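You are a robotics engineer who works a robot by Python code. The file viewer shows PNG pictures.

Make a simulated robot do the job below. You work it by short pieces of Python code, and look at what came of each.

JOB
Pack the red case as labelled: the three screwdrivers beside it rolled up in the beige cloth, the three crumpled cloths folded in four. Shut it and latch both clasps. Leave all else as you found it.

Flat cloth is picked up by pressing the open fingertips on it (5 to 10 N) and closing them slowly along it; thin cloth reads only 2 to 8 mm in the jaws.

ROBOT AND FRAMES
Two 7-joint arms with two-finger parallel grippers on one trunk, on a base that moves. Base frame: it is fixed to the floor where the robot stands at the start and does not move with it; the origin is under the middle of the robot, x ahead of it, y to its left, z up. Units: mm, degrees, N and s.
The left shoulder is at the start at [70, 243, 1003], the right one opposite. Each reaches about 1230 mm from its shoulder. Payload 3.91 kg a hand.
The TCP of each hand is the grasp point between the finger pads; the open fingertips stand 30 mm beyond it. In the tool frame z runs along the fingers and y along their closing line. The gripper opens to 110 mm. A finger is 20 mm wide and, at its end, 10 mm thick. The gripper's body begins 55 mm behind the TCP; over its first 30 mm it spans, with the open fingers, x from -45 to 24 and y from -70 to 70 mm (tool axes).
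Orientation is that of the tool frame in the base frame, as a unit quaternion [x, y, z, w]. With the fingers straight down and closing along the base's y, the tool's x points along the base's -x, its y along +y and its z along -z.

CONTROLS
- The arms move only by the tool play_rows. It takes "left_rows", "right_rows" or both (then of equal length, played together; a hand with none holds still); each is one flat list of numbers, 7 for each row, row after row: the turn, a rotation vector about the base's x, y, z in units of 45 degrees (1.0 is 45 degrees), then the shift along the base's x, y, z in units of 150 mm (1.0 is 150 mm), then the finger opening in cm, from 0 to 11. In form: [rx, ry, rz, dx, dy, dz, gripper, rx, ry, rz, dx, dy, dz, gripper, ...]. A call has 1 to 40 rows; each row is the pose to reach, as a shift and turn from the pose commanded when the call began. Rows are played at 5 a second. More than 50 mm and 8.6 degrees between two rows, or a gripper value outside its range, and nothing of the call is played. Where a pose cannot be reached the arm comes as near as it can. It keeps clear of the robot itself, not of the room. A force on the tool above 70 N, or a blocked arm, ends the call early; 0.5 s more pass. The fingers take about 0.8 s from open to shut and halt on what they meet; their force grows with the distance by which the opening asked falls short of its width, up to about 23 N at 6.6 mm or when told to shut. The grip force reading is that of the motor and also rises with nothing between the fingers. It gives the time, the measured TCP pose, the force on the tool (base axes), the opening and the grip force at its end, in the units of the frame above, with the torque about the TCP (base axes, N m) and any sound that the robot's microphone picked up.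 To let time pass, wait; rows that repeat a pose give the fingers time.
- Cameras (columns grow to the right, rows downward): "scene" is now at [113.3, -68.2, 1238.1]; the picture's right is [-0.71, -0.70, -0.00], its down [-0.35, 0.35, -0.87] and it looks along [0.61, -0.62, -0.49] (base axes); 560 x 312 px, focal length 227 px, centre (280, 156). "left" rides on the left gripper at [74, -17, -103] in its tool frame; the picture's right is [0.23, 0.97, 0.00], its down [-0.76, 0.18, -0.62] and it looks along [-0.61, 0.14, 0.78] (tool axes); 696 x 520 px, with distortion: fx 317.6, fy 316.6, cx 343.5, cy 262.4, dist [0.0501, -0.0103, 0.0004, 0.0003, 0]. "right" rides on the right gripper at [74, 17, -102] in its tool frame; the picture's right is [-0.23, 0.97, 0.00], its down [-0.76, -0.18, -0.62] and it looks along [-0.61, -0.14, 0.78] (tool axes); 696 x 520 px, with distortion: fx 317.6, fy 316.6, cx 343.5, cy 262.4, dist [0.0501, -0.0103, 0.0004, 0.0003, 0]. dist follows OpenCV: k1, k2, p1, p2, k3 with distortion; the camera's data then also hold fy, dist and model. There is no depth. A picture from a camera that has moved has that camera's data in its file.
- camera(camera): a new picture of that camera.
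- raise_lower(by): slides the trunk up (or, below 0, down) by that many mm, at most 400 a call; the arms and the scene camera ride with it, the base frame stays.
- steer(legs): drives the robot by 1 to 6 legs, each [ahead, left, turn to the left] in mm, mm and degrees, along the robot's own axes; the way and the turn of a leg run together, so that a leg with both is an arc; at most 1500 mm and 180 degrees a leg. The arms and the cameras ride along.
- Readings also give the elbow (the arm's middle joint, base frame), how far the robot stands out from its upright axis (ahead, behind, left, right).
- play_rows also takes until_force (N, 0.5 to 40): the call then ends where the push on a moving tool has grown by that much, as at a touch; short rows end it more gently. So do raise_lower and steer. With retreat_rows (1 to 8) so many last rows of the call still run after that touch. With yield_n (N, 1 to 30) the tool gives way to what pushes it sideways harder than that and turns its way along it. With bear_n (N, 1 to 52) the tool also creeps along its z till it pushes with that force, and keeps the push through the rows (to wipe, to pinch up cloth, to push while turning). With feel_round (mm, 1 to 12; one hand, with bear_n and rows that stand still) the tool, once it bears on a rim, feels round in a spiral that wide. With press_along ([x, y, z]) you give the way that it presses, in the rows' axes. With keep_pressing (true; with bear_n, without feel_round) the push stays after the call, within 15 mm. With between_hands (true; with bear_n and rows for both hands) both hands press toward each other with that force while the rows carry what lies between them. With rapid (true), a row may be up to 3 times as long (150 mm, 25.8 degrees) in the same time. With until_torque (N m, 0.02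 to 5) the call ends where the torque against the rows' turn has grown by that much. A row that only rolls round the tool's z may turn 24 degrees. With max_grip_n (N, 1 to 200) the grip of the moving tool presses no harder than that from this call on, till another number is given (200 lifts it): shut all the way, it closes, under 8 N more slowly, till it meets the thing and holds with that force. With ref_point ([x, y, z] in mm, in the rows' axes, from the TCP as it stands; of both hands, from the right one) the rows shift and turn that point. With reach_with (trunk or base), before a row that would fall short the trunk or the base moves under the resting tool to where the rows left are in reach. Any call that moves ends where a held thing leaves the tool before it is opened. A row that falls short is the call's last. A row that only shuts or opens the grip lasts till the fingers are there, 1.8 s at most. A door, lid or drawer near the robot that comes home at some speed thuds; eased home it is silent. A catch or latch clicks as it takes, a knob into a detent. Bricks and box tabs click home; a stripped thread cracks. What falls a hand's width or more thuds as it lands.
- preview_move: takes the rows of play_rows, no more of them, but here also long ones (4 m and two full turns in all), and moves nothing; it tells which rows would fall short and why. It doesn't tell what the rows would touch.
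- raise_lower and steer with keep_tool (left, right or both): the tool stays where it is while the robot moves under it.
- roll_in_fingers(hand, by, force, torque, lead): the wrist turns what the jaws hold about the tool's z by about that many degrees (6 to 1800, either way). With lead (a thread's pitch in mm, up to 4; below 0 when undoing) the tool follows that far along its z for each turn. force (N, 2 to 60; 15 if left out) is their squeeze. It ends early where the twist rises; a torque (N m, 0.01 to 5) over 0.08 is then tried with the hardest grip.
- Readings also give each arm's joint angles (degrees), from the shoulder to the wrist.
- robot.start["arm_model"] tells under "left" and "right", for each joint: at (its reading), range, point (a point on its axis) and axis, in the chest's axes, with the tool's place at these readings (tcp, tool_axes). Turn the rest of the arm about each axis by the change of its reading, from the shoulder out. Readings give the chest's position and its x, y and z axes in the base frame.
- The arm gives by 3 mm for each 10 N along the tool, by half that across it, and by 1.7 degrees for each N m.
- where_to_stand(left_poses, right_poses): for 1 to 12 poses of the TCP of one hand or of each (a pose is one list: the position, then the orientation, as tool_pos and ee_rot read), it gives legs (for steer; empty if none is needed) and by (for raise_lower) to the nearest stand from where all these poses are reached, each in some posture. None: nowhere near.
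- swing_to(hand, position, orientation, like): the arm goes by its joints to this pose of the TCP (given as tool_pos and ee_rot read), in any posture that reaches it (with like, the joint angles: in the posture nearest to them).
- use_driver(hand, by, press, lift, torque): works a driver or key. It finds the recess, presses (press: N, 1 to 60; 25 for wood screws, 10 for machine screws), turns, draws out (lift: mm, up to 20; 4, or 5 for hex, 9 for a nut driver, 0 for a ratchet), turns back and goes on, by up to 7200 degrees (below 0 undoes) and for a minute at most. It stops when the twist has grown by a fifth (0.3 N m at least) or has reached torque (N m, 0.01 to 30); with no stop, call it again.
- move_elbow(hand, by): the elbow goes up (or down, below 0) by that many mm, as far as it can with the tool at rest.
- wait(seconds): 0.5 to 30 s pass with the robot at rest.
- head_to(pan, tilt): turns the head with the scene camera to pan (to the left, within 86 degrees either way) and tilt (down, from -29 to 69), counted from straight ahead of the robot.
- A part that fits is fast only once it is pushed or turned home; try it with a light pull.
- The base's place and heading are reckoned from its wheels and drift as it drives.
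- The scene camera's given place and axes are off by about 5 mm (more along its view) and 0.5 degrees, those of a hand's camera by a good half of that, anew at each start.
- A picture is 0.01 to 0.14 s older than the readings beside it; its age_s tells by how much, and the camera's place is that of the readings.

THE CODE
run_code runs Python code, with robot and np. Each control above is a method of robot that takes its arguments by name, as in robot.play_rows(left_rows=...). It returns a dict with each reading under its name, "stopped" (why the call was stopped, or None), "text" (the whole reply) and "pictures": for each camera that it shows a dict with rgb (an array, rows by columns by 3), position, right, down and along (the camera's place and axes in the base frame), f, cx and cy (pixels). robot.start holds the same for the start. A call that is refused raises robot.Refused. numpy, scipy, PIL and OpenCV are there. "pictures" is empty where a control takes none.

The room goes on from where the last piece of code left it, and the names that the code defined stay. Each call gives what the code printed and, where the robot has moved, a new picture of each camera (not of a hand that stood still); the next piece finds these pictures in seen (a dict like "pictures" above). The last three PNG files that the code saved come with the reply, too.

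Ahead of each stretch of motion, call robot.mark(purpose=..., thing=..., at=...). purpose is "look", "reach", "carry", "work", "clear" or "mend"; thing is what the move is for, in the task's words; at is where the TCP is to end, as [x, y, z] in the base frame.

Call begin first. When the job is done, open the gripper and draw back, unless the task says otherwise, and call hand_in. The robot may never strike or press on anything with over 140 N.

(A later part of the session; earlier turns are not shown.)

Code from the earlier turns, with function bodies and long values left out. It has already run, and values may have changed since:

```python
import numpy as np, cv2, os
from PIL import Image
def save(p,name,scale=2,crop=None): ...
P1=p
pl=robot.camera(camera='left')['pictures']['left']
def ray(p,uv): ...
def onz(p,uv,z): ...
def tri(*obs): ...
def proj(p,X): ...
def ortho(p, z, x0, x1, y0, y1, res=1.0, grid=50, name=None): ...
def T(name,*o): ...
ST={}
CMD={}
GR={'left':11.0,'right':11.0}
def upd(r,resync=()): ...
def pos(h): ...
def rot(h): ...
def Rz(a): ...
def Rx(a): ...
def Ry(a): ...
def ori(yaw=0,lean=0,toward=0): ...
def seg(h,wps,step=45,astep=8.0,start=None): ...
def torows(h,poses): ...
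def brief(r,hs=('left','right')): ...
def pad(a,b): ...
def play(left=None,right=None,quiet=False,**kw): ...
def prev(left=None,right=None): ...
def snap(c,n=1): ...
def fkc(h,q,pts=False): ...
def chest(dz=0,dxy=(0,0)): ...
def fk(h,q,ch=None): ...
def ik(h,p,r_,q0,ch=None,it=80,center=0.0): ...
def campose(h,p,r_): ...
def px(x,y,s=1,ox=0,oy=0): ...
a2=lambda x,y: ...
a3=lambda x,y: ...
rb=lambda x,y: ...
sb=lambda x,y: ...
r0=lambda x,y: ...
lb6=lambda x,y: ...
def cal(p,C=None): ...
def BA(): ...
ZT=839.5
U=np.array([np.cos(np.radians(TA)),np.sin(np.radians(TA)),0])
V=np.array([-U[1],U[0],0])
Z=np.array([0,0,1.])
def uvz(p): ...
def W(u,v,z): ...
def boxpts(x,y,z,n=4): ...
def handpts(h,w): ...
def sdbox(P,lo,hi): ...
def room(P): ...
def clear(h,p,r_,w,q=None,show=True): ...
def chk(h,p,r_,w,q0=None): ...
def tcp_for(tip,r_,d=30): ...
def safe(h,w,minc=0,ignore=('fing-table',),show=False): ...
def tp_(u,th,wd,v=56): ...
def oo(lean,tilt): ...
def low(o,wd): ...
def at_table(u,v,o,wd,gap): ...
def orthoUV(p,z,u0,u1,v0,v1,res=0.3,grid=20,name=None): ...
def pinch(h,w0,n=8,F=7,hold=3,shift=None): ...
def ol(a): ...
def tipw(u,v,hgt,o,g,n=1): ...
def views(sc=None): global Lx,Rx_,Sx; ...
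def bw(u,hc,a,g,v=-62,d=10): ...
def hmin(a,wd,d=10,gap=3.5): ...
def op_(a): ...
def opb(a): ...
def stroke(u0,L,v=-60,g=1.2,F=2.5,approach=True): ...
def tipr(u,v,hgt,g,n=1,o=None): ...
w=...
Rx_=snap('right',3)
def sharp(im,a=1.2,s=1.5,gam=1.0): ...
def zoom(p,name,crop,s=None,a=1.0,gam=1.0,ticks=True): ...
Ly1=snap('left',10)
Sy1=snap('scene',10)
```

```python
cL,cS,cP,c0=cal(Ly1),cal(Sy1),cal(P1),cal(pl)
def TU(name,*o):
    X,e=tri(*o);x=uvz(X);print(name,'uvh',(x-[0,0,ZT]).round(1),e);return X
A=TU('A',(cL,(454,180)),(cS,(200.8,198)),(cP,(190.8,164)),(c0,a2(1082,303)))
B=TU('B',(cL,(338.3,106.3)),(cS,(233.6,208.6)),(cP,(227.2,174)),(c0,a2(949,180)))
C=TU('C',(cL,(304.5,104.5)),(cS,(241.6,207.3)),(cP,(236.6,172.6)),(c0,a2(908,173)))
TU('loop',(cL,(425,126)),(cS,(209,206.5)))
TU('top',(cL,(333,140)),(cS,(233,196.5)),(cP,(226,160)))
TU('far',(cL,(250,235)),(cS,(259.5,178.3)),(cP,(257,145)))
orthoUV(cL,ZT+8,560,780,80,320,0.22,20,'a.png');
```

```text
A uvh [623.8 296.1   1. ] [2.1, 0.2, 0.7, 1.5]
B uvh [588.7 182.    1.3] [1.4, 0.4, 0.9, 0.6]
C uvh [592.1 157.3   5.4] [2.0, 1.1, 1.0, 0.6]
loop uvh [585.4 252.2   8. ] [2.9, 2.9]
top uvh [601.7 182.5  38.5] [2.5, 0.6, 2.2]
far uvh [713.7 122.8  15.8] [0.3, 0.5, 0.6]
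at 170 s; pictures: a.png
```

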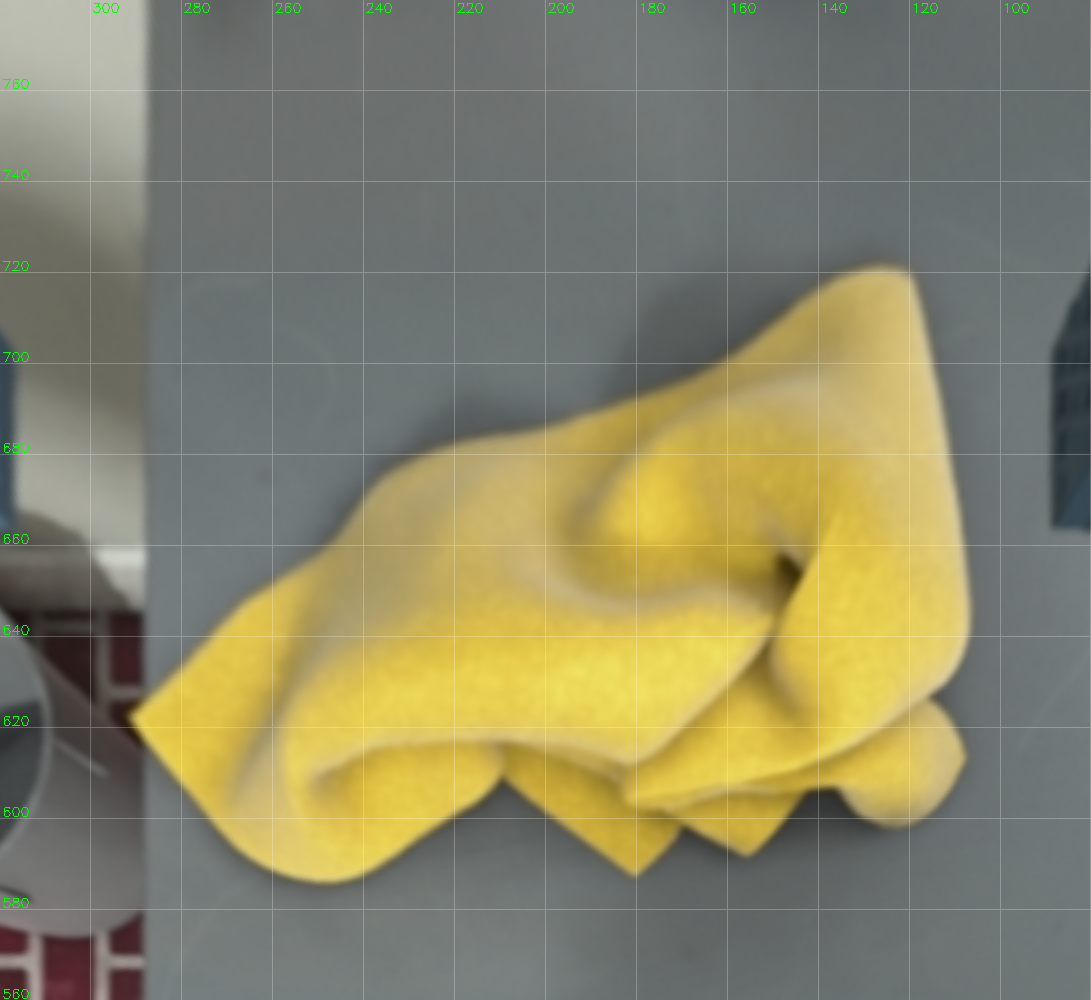

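```python
oA=ori(-5.2)
pA=W(623,277.5,ZT+31.5)
w=seg('left',[(pA+Z*45-V*8,oA,4.0,3),(pA+Z*3,oA,2.8,3)],step=35)
safe('left',w,1)
robot.mark(purpose="reach",thing="the yellow cloth",at=[float(v) for v in pA])
r=play(left=w,quiet=True)
r=pinch('left',2.8,n=7,F=6,shift=-V*5)
Lx=snap('left',3);zoom(Lx,'a.png',(200,80,480,300))
```

```text
left rows 7 worst ('body-table', np.float64(89.5), 6) ikerr 0.2 qend [ 100.   53. -110.  121.   88.  -76.   62.]
t 175.8 stopped: None
  left [645.0, 215.3, 871.4] F [0.3, 0.5, 6.2] w 2.3 gf 22.8 q [99.1, 52.3, -110.0, 120.6, 88.1, -76.0, 62.4] elb [426.0, 649.0, 1180.0]
  > left joints allow a turn about the tool's z of: [230.0, -110.0]
at 176 s; pictures: scene, left, a.png
```

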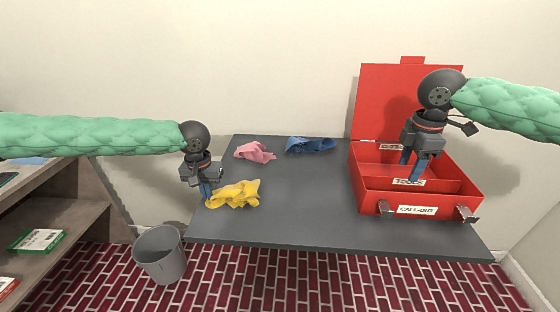

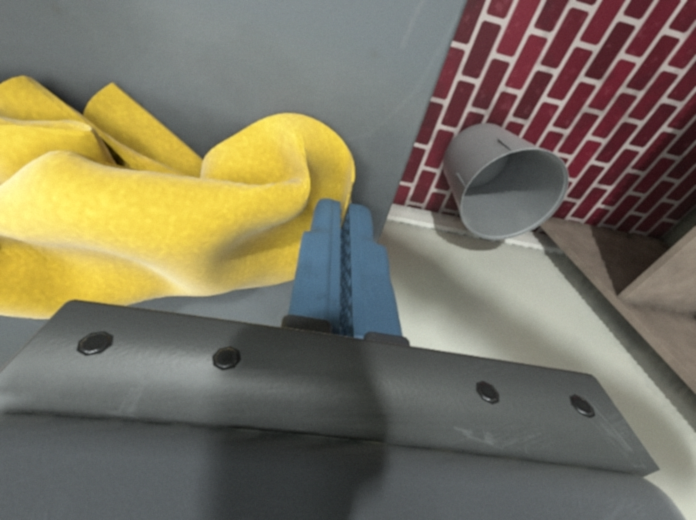

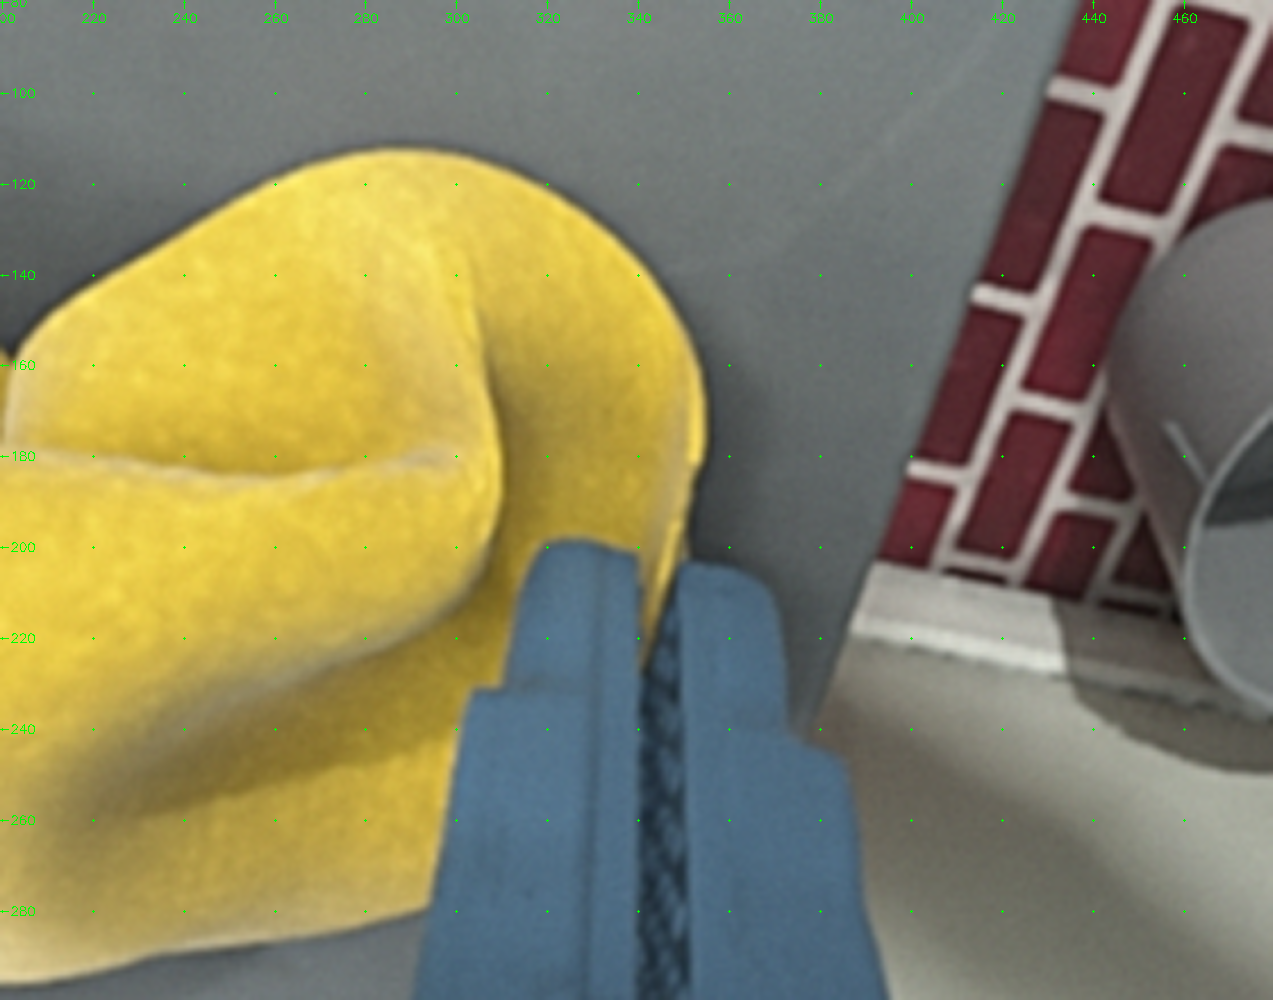

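```python
p=pos('left')
wl=seg('left',[(p+Z*60-V*25,oA,0,3),(W(630,170,ZT+260),ori(-45),0),(W(630,130,ZT+430),ori(-95.2),0)],step=35)
oR=ori(84.8,45,84.8)
wr=seg('right',[(W(625,-200,1030),ori(84.8,20,84.8),6,6),(W(610,-110,1040),oR,6,6)])
safe('left',wl,1);safe('right',wr,5)
robot.mark(purpose="work",thing="the yellow cloth",at=[float(v) for v in wl[-1][0]])
r=play(left=wl,right=wr)
Sx=snap('scene',6);Rx_=snap('right',3);Lx=snap('left',3)
zoom(Sx,'a.png',(170,40,330,220),a=0.3);save(Rx_,'b.png',2)
```

```text
left rows 16 worst ('body-table', np.float64(106.79351632529324), 0) ikerr 0.0 qend [ 116.   36.  -85.  107.  116. -102.  -20.]
right rows 12 worst ('fing-case', np.float64(38.21930696275717), 0) ikerr 0.0 qend [ 83.  66. -78. 129. 111. -55. -27.]
t 179.6 stopped: None
  left [638.4, 71.5, 1267.0] F [-0.1, -0.2, -0.6] w 2.0 gf 23.2 q [115.6, 36.0, -85.4, 107.5, 116.2, -102.4, -20.2] elb [483.0, 531.0, 1337.0]
  right [597.9, -165.8, 1039.9] F [0.0, -0.1, 0.2] w 60.1 gf 0.0 q [83.4, 65.8, -77.8, 128.2, 111.6, -55.4, -27.7] elb [324.0, -721.0, 1115.0]
  > left joints allow a turn about the tool's z of: [150.0, -220.0]
  > right joints allow a turn about the tool's z of: [200.0, -150.0]
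at 180 s; pictures: scene, right, left, a.png, b.png
```

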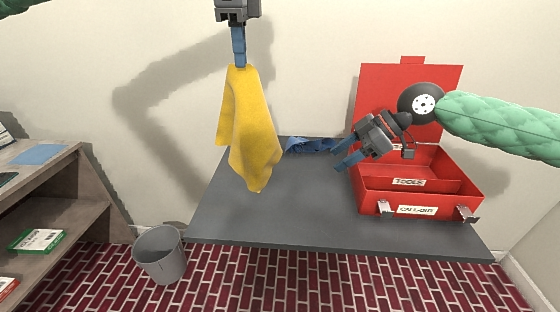

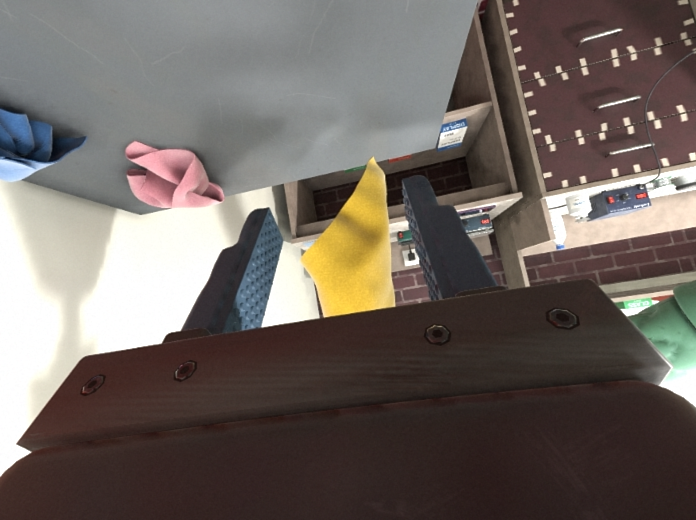

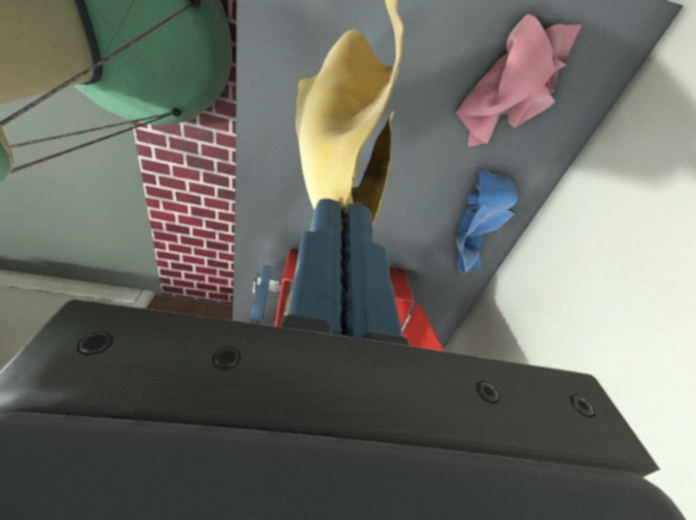

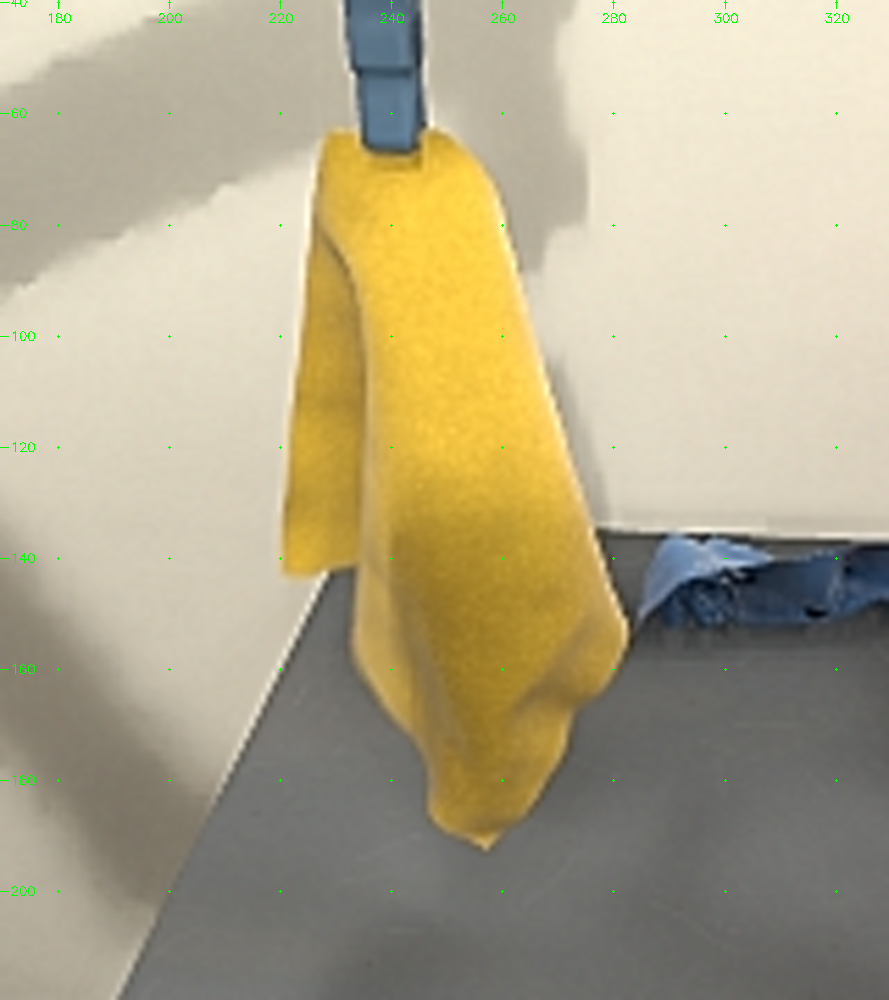

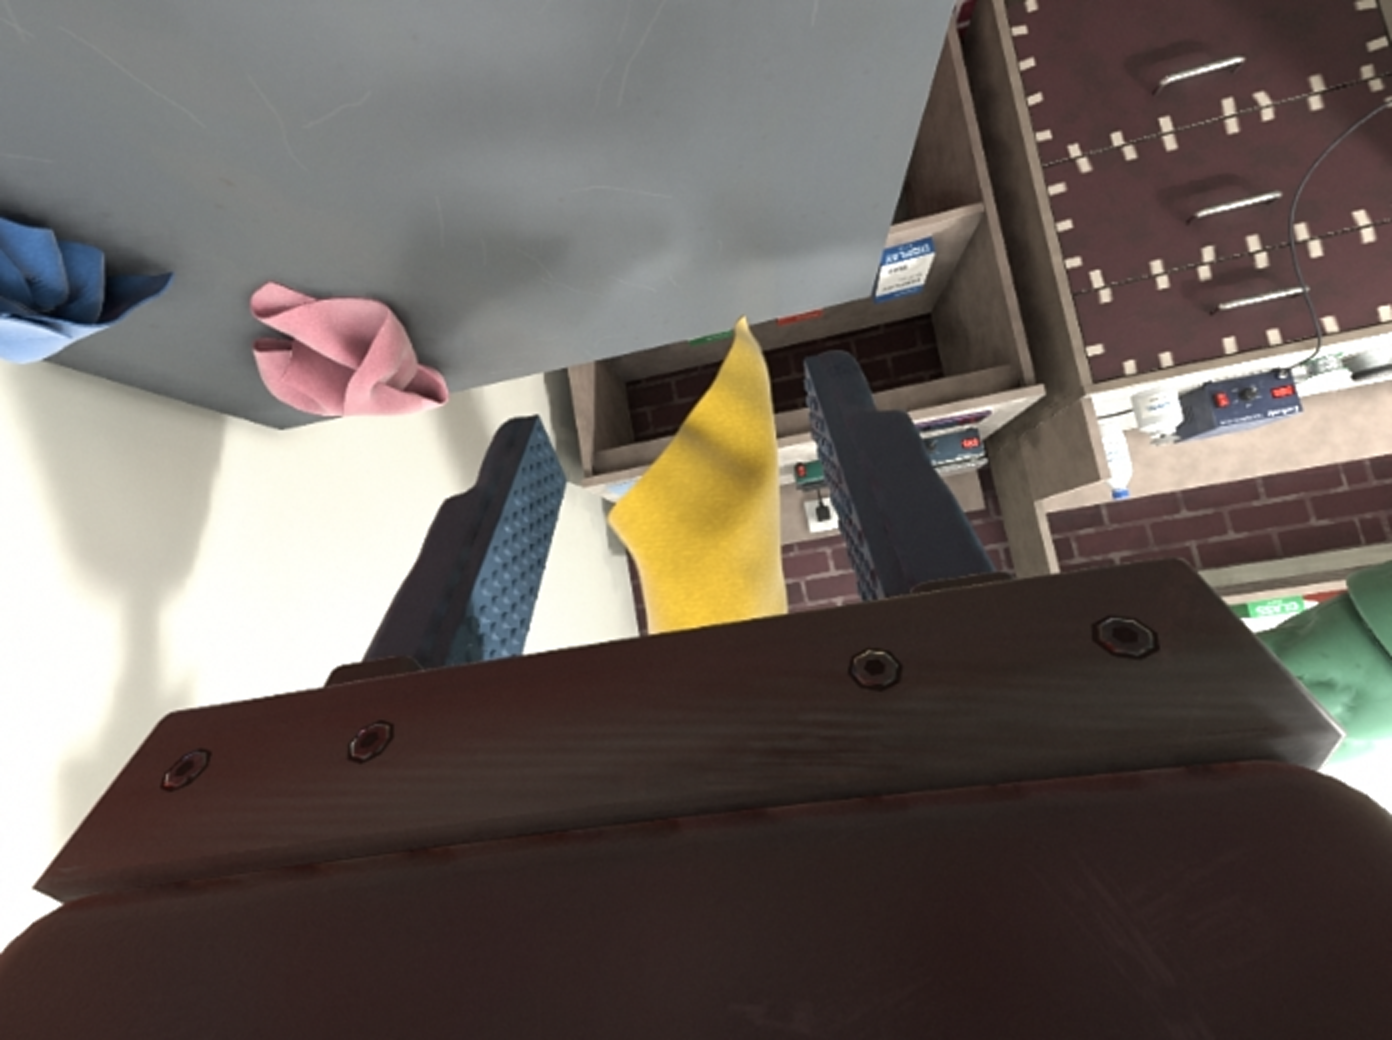

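```python
cL,cR,cS=cal(Lx),cal(Rx_),cal(Sx)
tipL=pos('left')+rot('left').apply([0,0,30]);print('tip',(uvz(tipL)-[0,0,ZT]).round(1))
bot=TU('bottom',(cR,a2(743,316)),(cS,(257,192)))
D=TU('D',(cR,a2(609,517)),(cL,(393,111)))
print(np.linalg.norm(bot-tipL),np.linalg.norm(D-tipL),np.linalg.norm(D-bot),proj(cS,D),proj(cL,bot))
o_,d_=ray(cS,(220.5,142.5))
for u in(640,660,680,700):
    x=o_+d_*((u-o_@U)/(d_@U));print((uvz(x)-[0,0,ZT]).round(0),round(np.linalg.norm(x-tipL)),round(np.linalg.norm(x-bot)),proj(cL,x).round(0),proj(cR,x).round(0))
zoom(Lx,'a.png',(260,0,440,240),a=1.5,gam=1.2);zoom(Rx_,'b.png',(260,140,440,330),a=0.3,gam=1.3)
```

```text
tip [629.2 129.3 397.5]
bottom uvh [592.4 108.1  69.9] [0.2, 0.2]
D uvh [687.7 131.3 161.1] [4.9, 4.9]
330.3365300575479 243.54856127721425 133.91713855963326 [[252.62315879 145.86006424]] [[310.91924131  97.08513818]]
[640. 207. 199.] 214 169 [[378.  10.]] [[360. 282.]]
[660. 215. 186.] 230 171 [[403.   5.]] [[345. 276.]]
[680. 223. 173.] 248 177 [[426.  -1.]] [[331. 271.]]
[700. 231. 160.] 268 186 [[448.  -6.]] [[318. 265.]]
at 180 s; pictures: a.png, b.png
```

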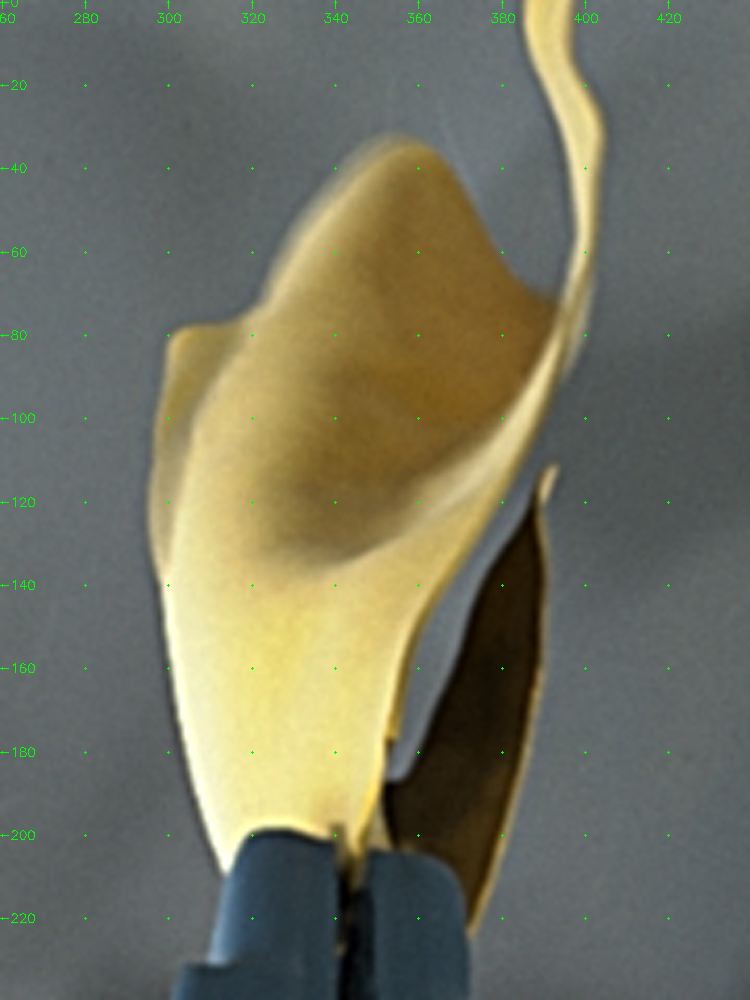

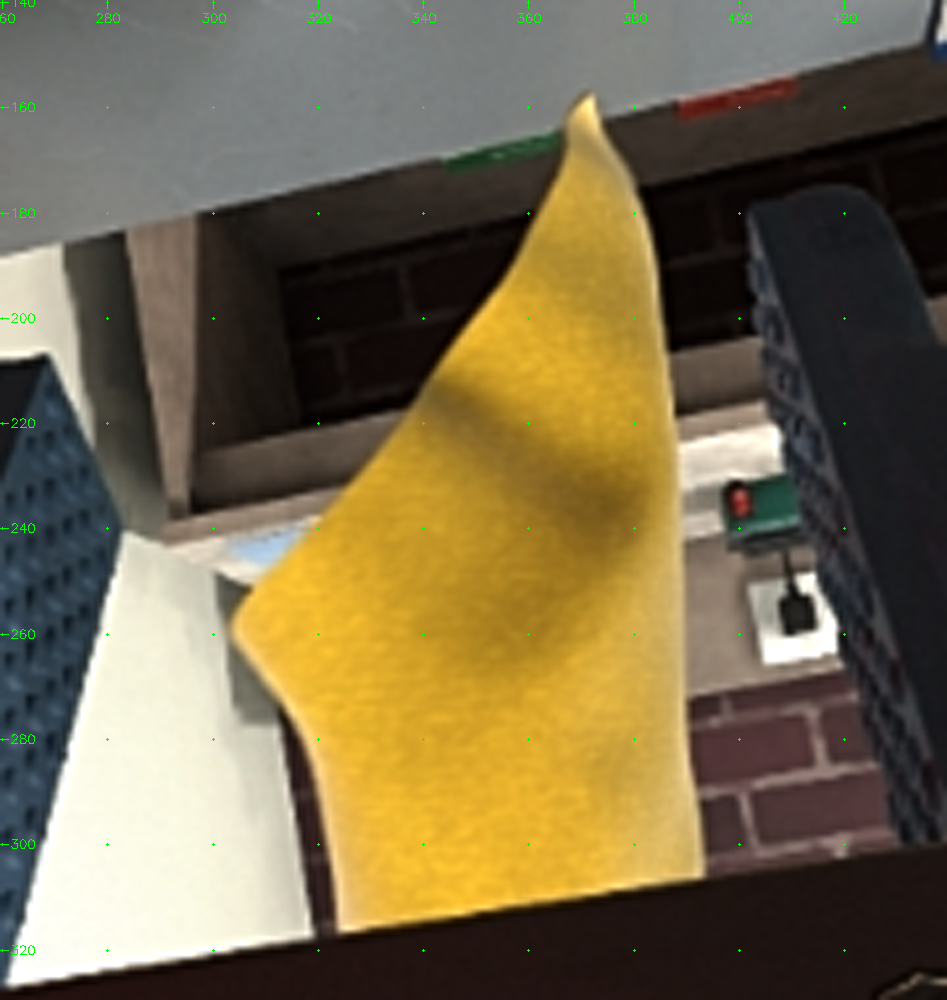

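```python
def dirv(az,el=0): az,el=np.radians([az,el]);return np.array([np.cos(az)*np.cos(el),np.sin(az)*np.cos(el),np.sin(el)])
def oh(az,lean): return ori(az,lean,az)   # camera on the lower/outer side
wl=seg('left',[(W(690,130,ZT+445),ori(-32),0),(W(750,130,ZT+450),ori(30),0)],astep=7)
Bp=W(669,101,ZT+214);oR=oh(25,95)
wr=seg('right',[(W(580,-60,1045),oh(55,65),5),(tcp_for(Bp-oR.apply([0,0,85]),oR),oR,5)],astep=6)
safe('left',wl,1);safe('right',wr,5)
prev(left=wl,right=wr)
```

```text
left rows 19 worst ('body-wall', np.float64(207.871837553241), 18) ikerr 0.2 qend [ 127.   28. -105.   90.  122.  -94.   88.]
right rows 14 worst ('fore-table', np.float64(-18.218769329580475), 13) ikerr 74.0 qend [ 52.  40. -70. 143. -21. -71.  72.]
Traceback (most recent call last):
  File "code63", line 6, in <module>
    safe('left',wl,1);safe('right',wr,5)
                      ~~~~^^^^^^^^^^^^^^
  File "code18", line 8, in safe
    assert worst[1]>=minc,worst
           ^^^^^^^^^^^^^^
AssertionError: ('fore-table', np.float64(-18.218769329580475), 13)
at 180 s; pictures: none, as the robot has not moved
```

```python
def tryp(h,w,q=None):
    q=np.array(ST[h+'_joint angles'] if q is None else q,float);me=0;wc=1e9;jump=0;wn=None
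    for p_,r_,g_ in w:
        q2,e,P=ik(h,p_,r_,q);jump=max(jump,np.abs(q2-q).max());q=q2;me=max(me,e)
        o=[a for a in clear(h,p_,r_,g_*10,q,show=False) if a[0]!='fing-table'][0]
        if o[1]<wc: wn,wc=o
    return q.round(0),round(me),wn,round(wc),round(jump),P[3].round(0)
for az in(40,50,60,75,90):
  for lean in(70,85,100):
    Bp=W(720,100,ZT+260);oR=oh(az,lean)
    wr=seg('right',[(tcp_for(Bp-oR.apply([0,0,70]),oR),oR,5),(tcp_for(Bp+oR.apply([0,0,20]),oR),oR,5)],astep=6)
    print(az,lean,tryp('right',wr))
```

```text
40 70 (array([ 81.,  41., -76., 127.,  34., -53.,  59.]), 0, 'fore-case', 80, 12, array([ 498., -571., 1077.]))
40 85 (array([ 66.,  40., -65., 128.,  15., -48.,  61.]), 0, 'fore-case', 7, 14, array([ 476., -563.,  971.]))
40 100 (array([ 47.,  33., -51., 127.,  -1., -38.,  55.]), 0, 'fore-table', -64, 16, array([ 432., -514.,  836.]))
50 70 (array([ 81.,  43., -76., 125.,  45., -42.,  47.]), 0, 'fore-case', 89, 12, array([ 485., -588., 1081.]))
50 85 (array([ 66.,  42., -64., 126.,  26., -36.,  51.]), 0, 'fore-case', 17, 15, array([ 464., -579.,  975.]))
50 100 (array([ 47.,  35., -48., 125.,  16., -27.,  44.]), 0, 'fore-table', -58, 18, array([ 423., -526.,  838.]))
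60 70 (array([ 83.,  45., -78., 122.,  61., -33.,  31.]), 0, 'cam-case', 97, 13, array([ 477., -599., 1095.]))
60 85 (array([ 68.,  44., -67., 123.,  44., -24.,  35.]), 0, 'fore-case', 31, 16, array([ 459., -594.,  997.]))
60 100 (array([ 49.,  37., -49., 122.,  41., -18.,  24.]), 0, 'fore-table', -42, 22, array([ 425., -544.,  858.]))
75 70 (array([ 84.,  45., -79., 116.,  98., -28., -10.]), 0, 'cam-case', 98, 5, array([ 476., -601., 1101.]))
75 85 (array([ 79.,  46., -78., 117., 111., -13., -27.]), 0, 'fore-case', 74, 5, array([ 464., -609., 1064.]))
75 100 (array([ 60.,  43., -62., 116., 134., -10., -58.]), 0, 'fore-case', -7, 5, array([ 445., -584.,  944.]))
90 70 (array([ 79.,  43., -73., 110., 123., -40., -39.]), 0, 'fore-case', 74, 4, array([ 488., -582., 1068.]))
90 85 (array([ 70.,  42., -66., 110., 136., -33., -55.]), 0, 'fore-case', 22, 5, array([ 473., -582., 1005.]))
90 100 (array([ 58.,  39., -57., 109., 149., -30., -71.]), 0, 'fore-case', -32, 5, array([ 455., -559.,  923.]))
at 180 s; pictures: none, as the robot has not moved
```

```python
wl=seg('left',[(W(675,150,ZT+470),ori(-8),0),(W(720,170,ZT+505),ori(80),0)],astep=7.5)
Bp=W(690,89,ZT+269);oR=oh(80,82)
wr=seg('right',[(tcp_for(Bp-oR.apply([0,0,95]),oR),oR,5,len(wl)-6)],astep=6)
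print(tryp('left',wl),tryp('right',wr))
prev(left=wl,right=wr)
robot.mark(purpose="reach",thing="the yellow cloth's second corner",at=[float(v) for v in tcp_for(Bp,oR,12)])
r=play(left=wl,right=wr)
Sx=snap('scene',6);Rx_=snap('right',3);Lx=snap('left',3)
zoom(Sx,'a.png',(170,20,370,180),a=0.3);zoom(Rx_,'b.png',(160,40,560,340),a=0.3);zoom(Lx,'c.png',(180,0,520,260))
```

```text
(array([ 137.,   30., -113.,   91.,  129.,  -94.,  134.]), 0, 'body-wall', 246, 7, array([ 414.,  486., 1478.])) (array([ 70.,  59., -65., 122., 131., -28., -44.]), 0, 'cam-case', 90, 2, array([ 368., -687., 1048.]))
every row is in reach
t 188.4 stopped: None
  left [732.0, 104.3, 1342.4] F [-0.3, -0.3, -0.6] w 2.3 gf 22.9 q [136.3, 30.6, -112.6, 90.8, 128.9, -93.5, 133.5] elb [414.0, 488.0, 1476.0]
  right [673.3, -96.8, 1126.1] F [0.3, -0.1, 0.3] w 50.8 gf 0.0 q [70.3, 58.6, -64.5, 121.5, 130.9, -28.6, -43.9] elb [368.0, -687.0, 1047.0]
  > left joints allow a turn about the tool's z of: [310.0, -60.0]
  > right joints allow a turn about the tool's z of: [240.0, -140.0]
at 189 s; pictures: scene, right, left, a.png, b.png, c.png
```

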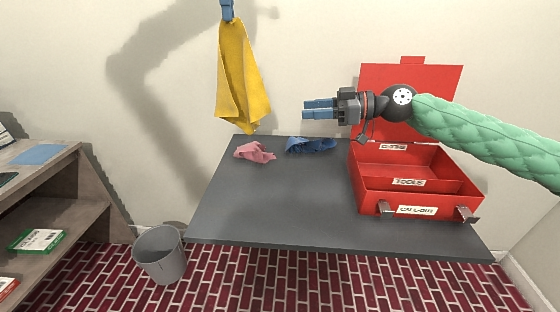

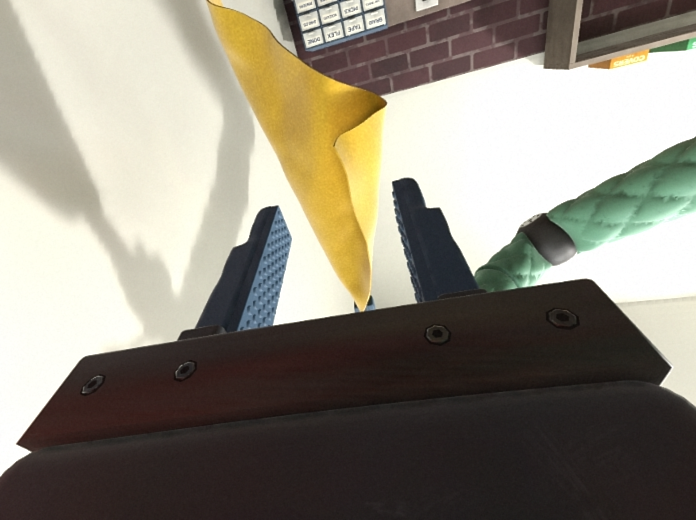

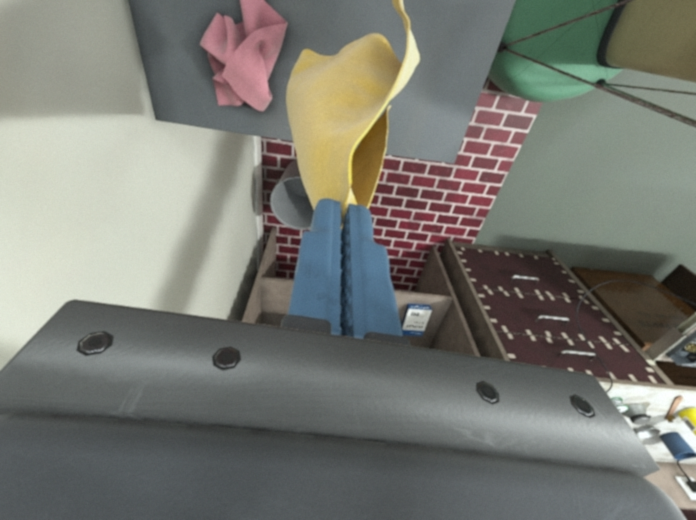

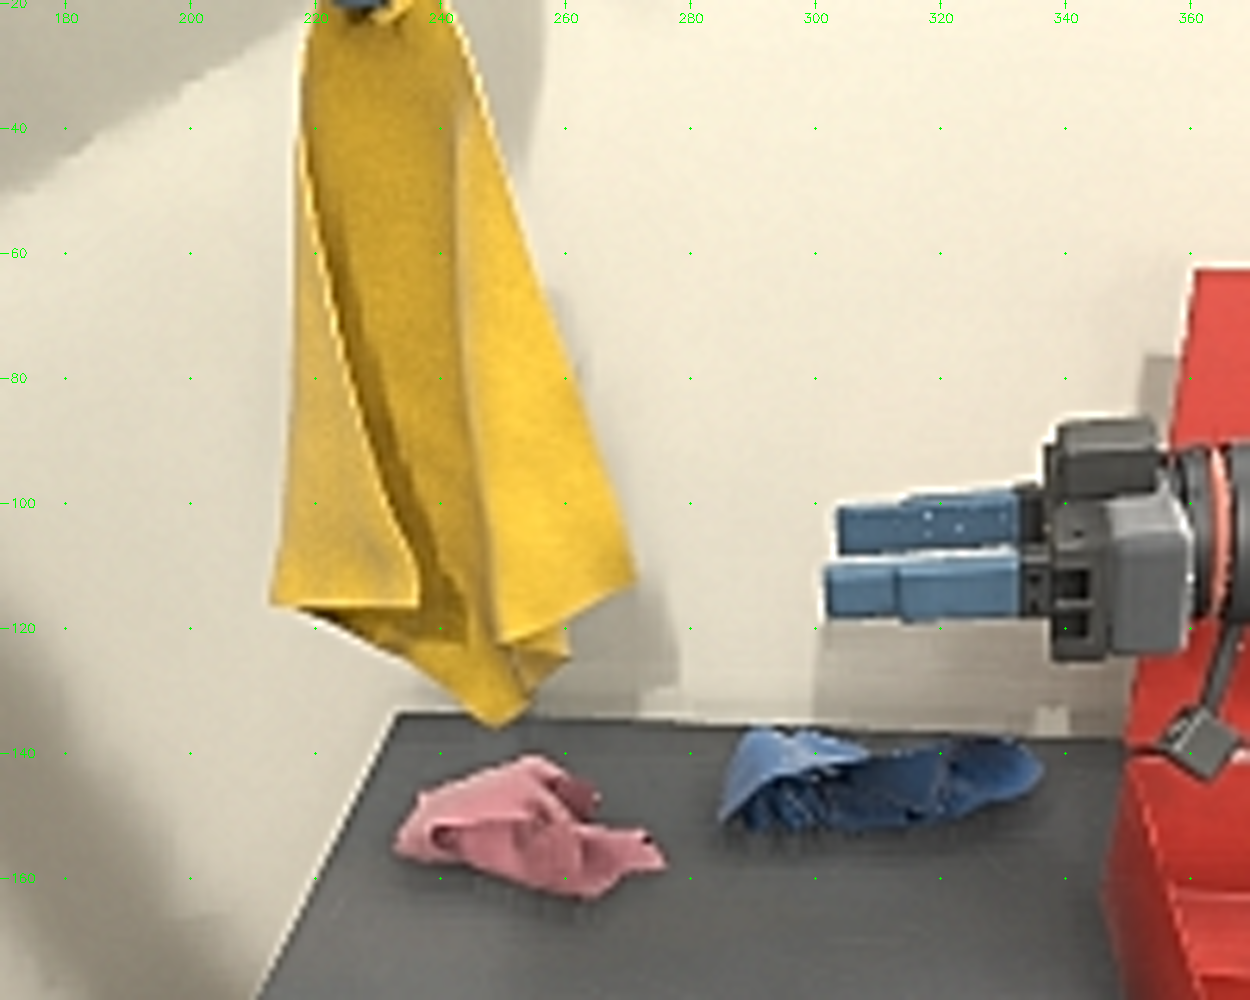

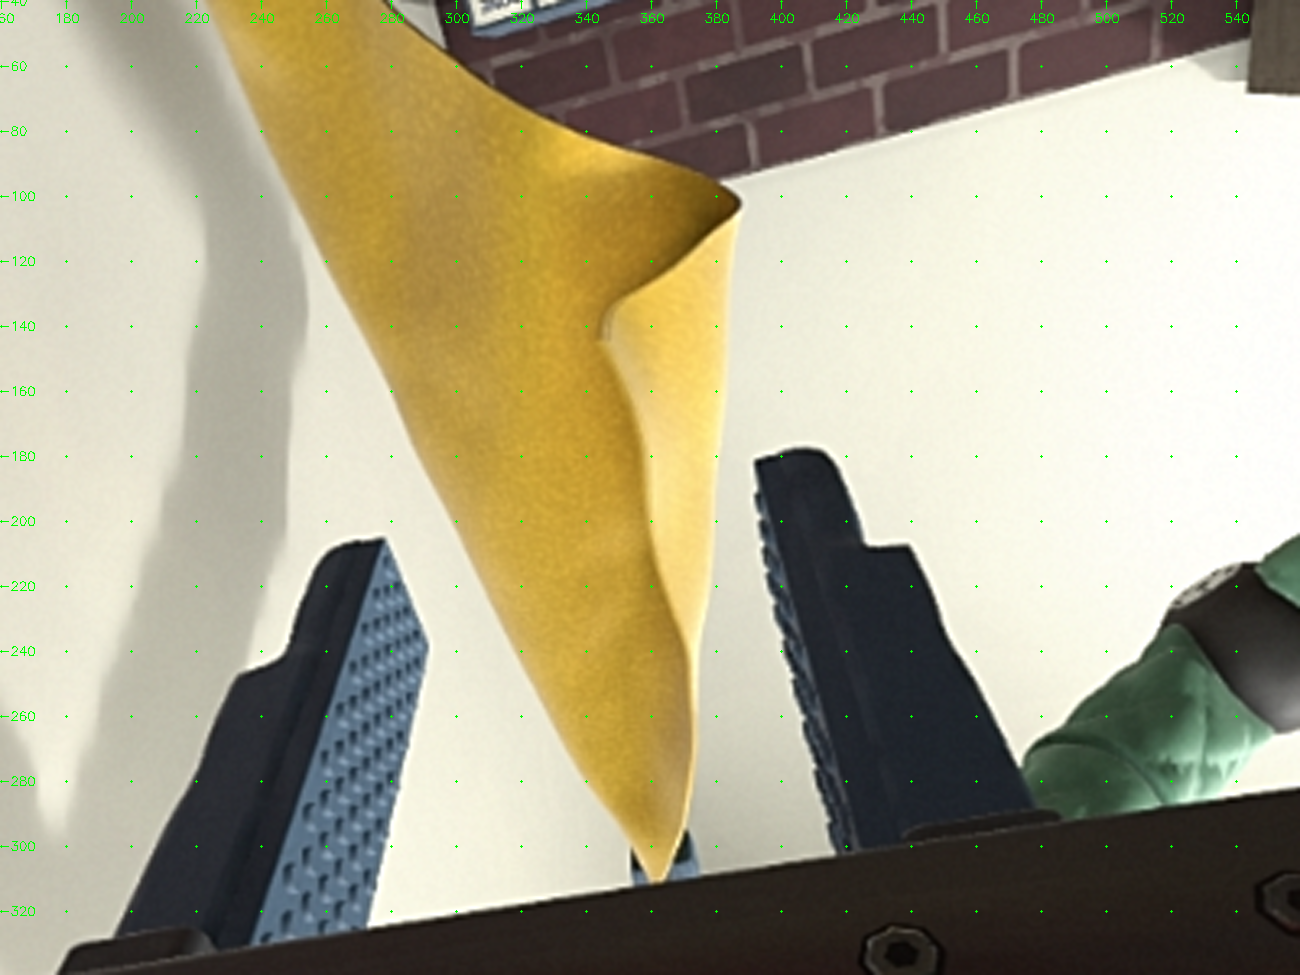

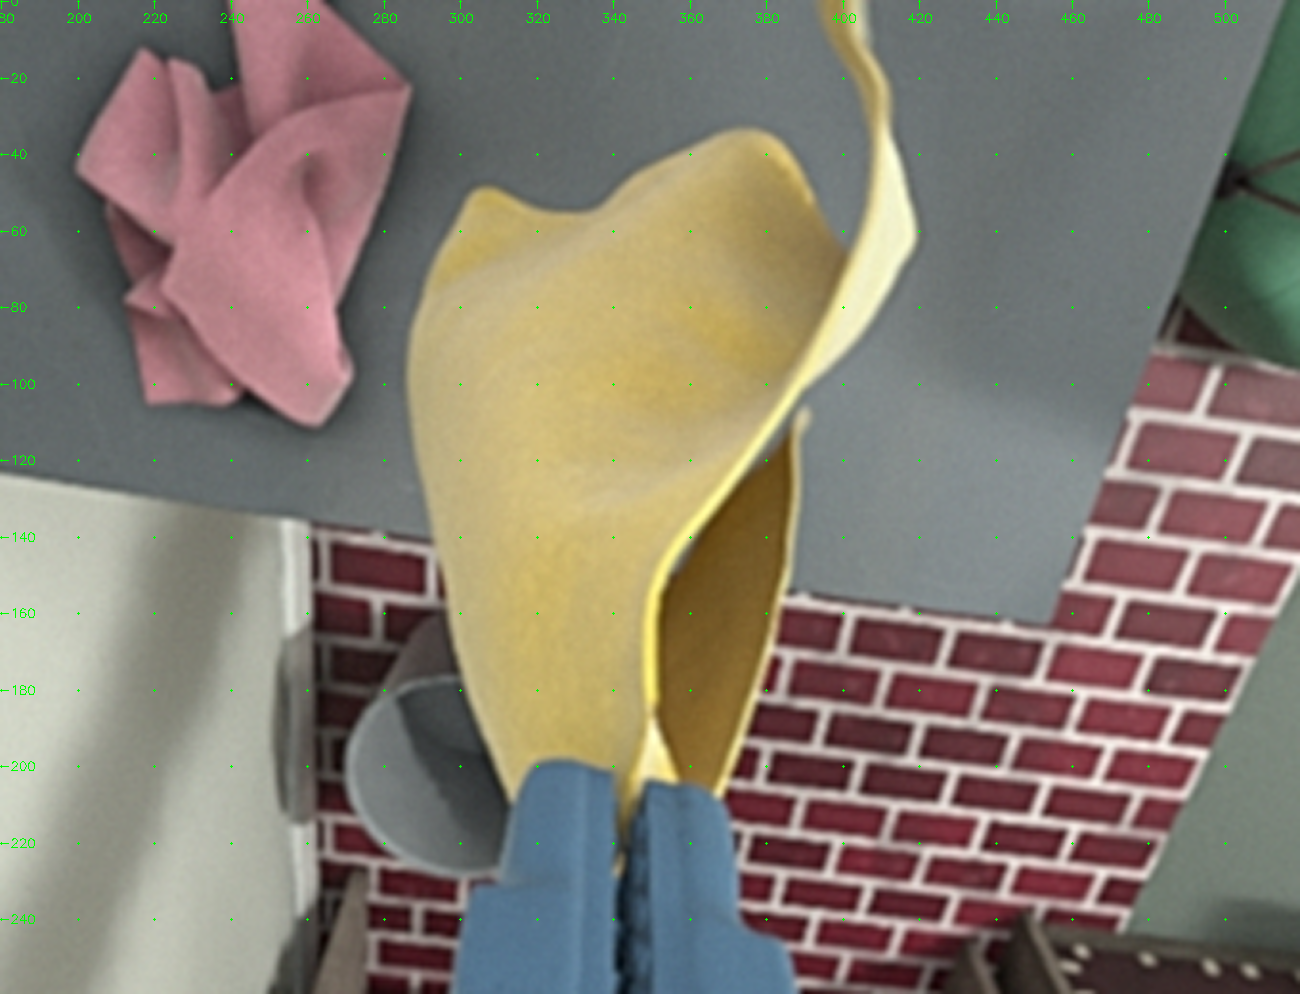

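```python
cL,cR,cS=cal(Lx),cal(Rx_),cal(Sx)
tipL=pos('left')+rot('left').apply([0,0,30])
B=TU('B',(cR,(344.5,144)),(cS,(271.4,112.5)))
B2=TU('fold',(cR,(387,102)),(cS,(249.3,122.3)))
D=TU('D',(cL,(390,106)),(cS,(236.5,116.3)))
bot=TU('bot',(cR,(208,2)),(cS,(249,135.6)))
print(np.linalg.norm(B-tipL),np.linalg.norm(D-tipL),np.linalg.norm(bot-tipL))
R=rot('right');print('in tool',R.inv().apply(B-pos('right')),R.inv().apply(B2-pos('right')),R.inv().apply(tipL-pos('right')))
```

```text
B uvh [687.4  73.8 268. ] [0.7, 0.7]
fold uvh [656.5 127.4 254.2] [0.3, 0.3]
D uvh [672.9 162.7 261.3] [1.3, 1.3]
bot uvh [773.7 158.8 153.7] [7.8, 7.8]
228.63866834245633 216.7985118176999 323.9585023815977
in tool [  3.20071722   0.26679334 111.01191031] [ 10.13054659  35.22227538 163.49973499] [-213.63652686  -22.06874355  179.99287895]
at 189 s; pictures: none, as the robot has not moved
```

```python
R=CMD['right'][1];p1=B-R.apply([8,-1,10])
w=seg('right',[(p1-R.apply([0,0,30]),R,3.6,3),(p1,R,3.0,3),(p1,R,0,1)])
print(tryp('right',w))
r=play(right=w)
Sx=snap('scene',6);Rx_=snap('right',3)
zoom(Sx,'a.png',(190,20,340,160),a=0.3);zoom(Rx_,'b.png',(200,40,500,300),a=0.3)
```

```text
(array([ 78.,  49., -75., 120., 120., -20., -33.]), 0, 'fore-case', 90, 3, array([ 444., -630., 1068.]))
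t 192.5 stopped: None
  right [688.5, 2.4, 1116.9] F [0.1, -0.2, 0.5] w 0.0 gf 17.9 q [77.6, 49.2, -74.5, 119.3, 121.2, -20.7, -34.7] elb [444.0, -629.0, 1065.0]
  > right joints allow a turn about the tool's z of: [240.0, -150.0]
at 193 s; pictures: scene, right, a.png, b.png
```

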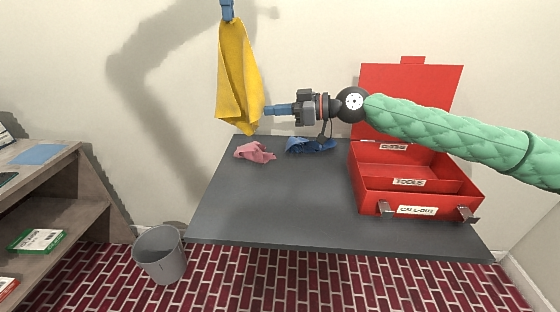

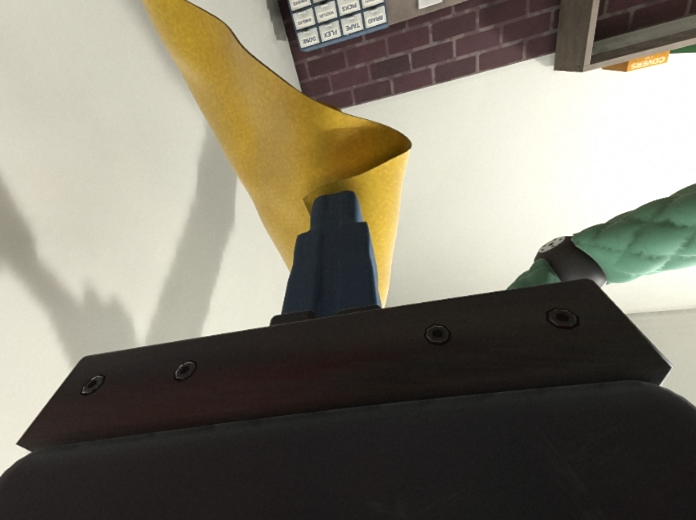

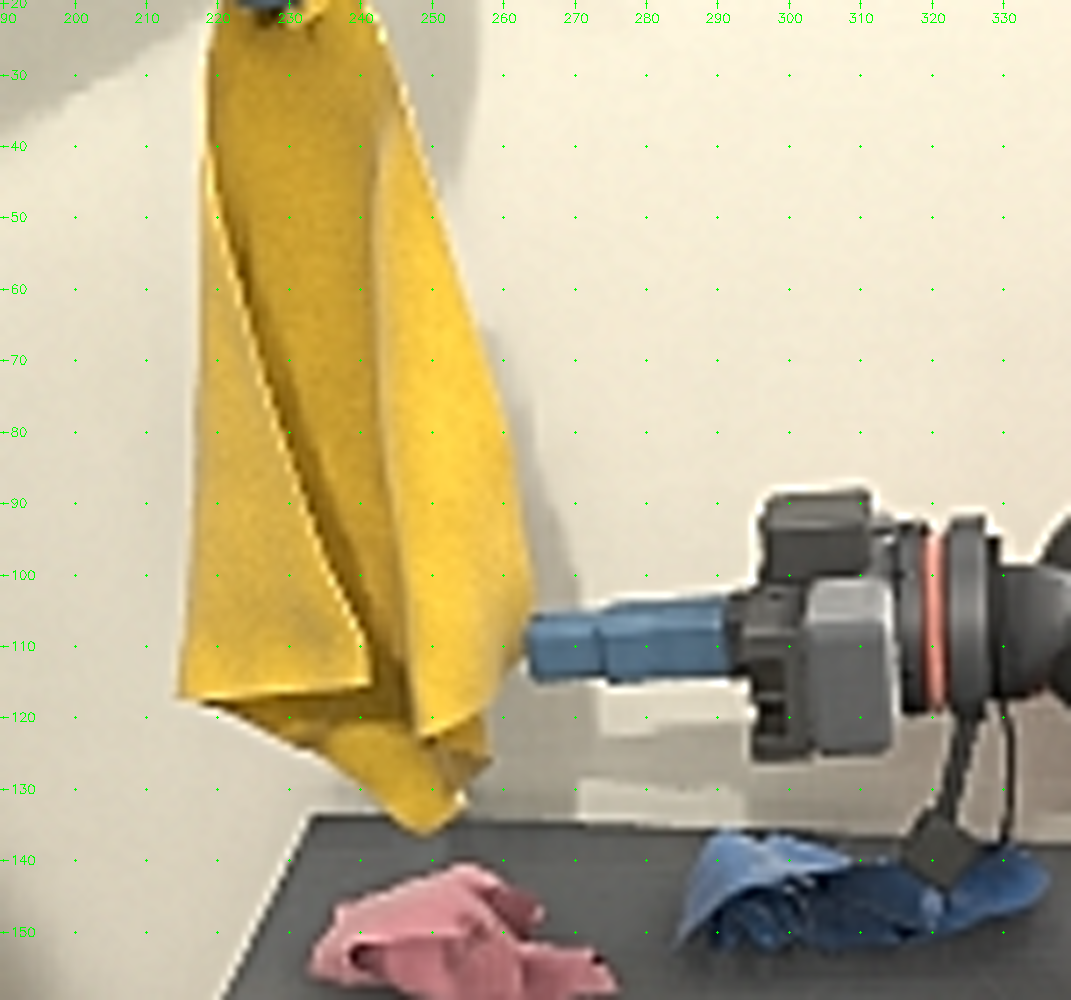

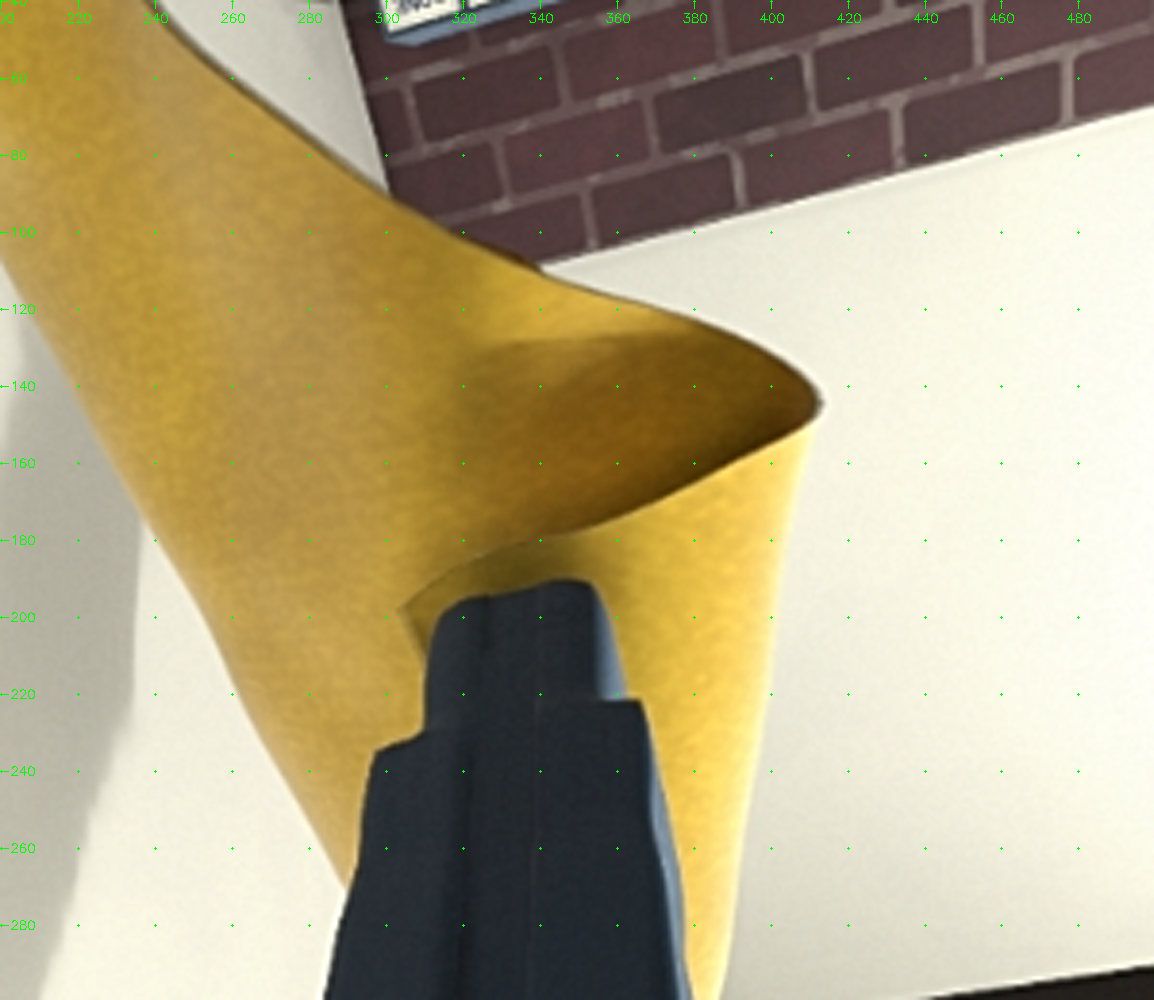

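```python
print(pos('left'),pos('right'),GR)
```

```text
[ 732.3  104.7 1342.2] [ 688.5    2.4 1116.9] {'left': 0.0, 'right': 0.0}
at 193 s; pictures: none, as the robot has not moved
```

```python
views((150,60,400,260))
print(Sx['position'],Sx['along'])
```

```text
[ 1.4050e+02 -6.0000e-01  1.3629e+03] [ 8.191e-01 -3.000e-04 -5.737e-01]
at 195 s; pictures: a.png, b.png, c.png
```

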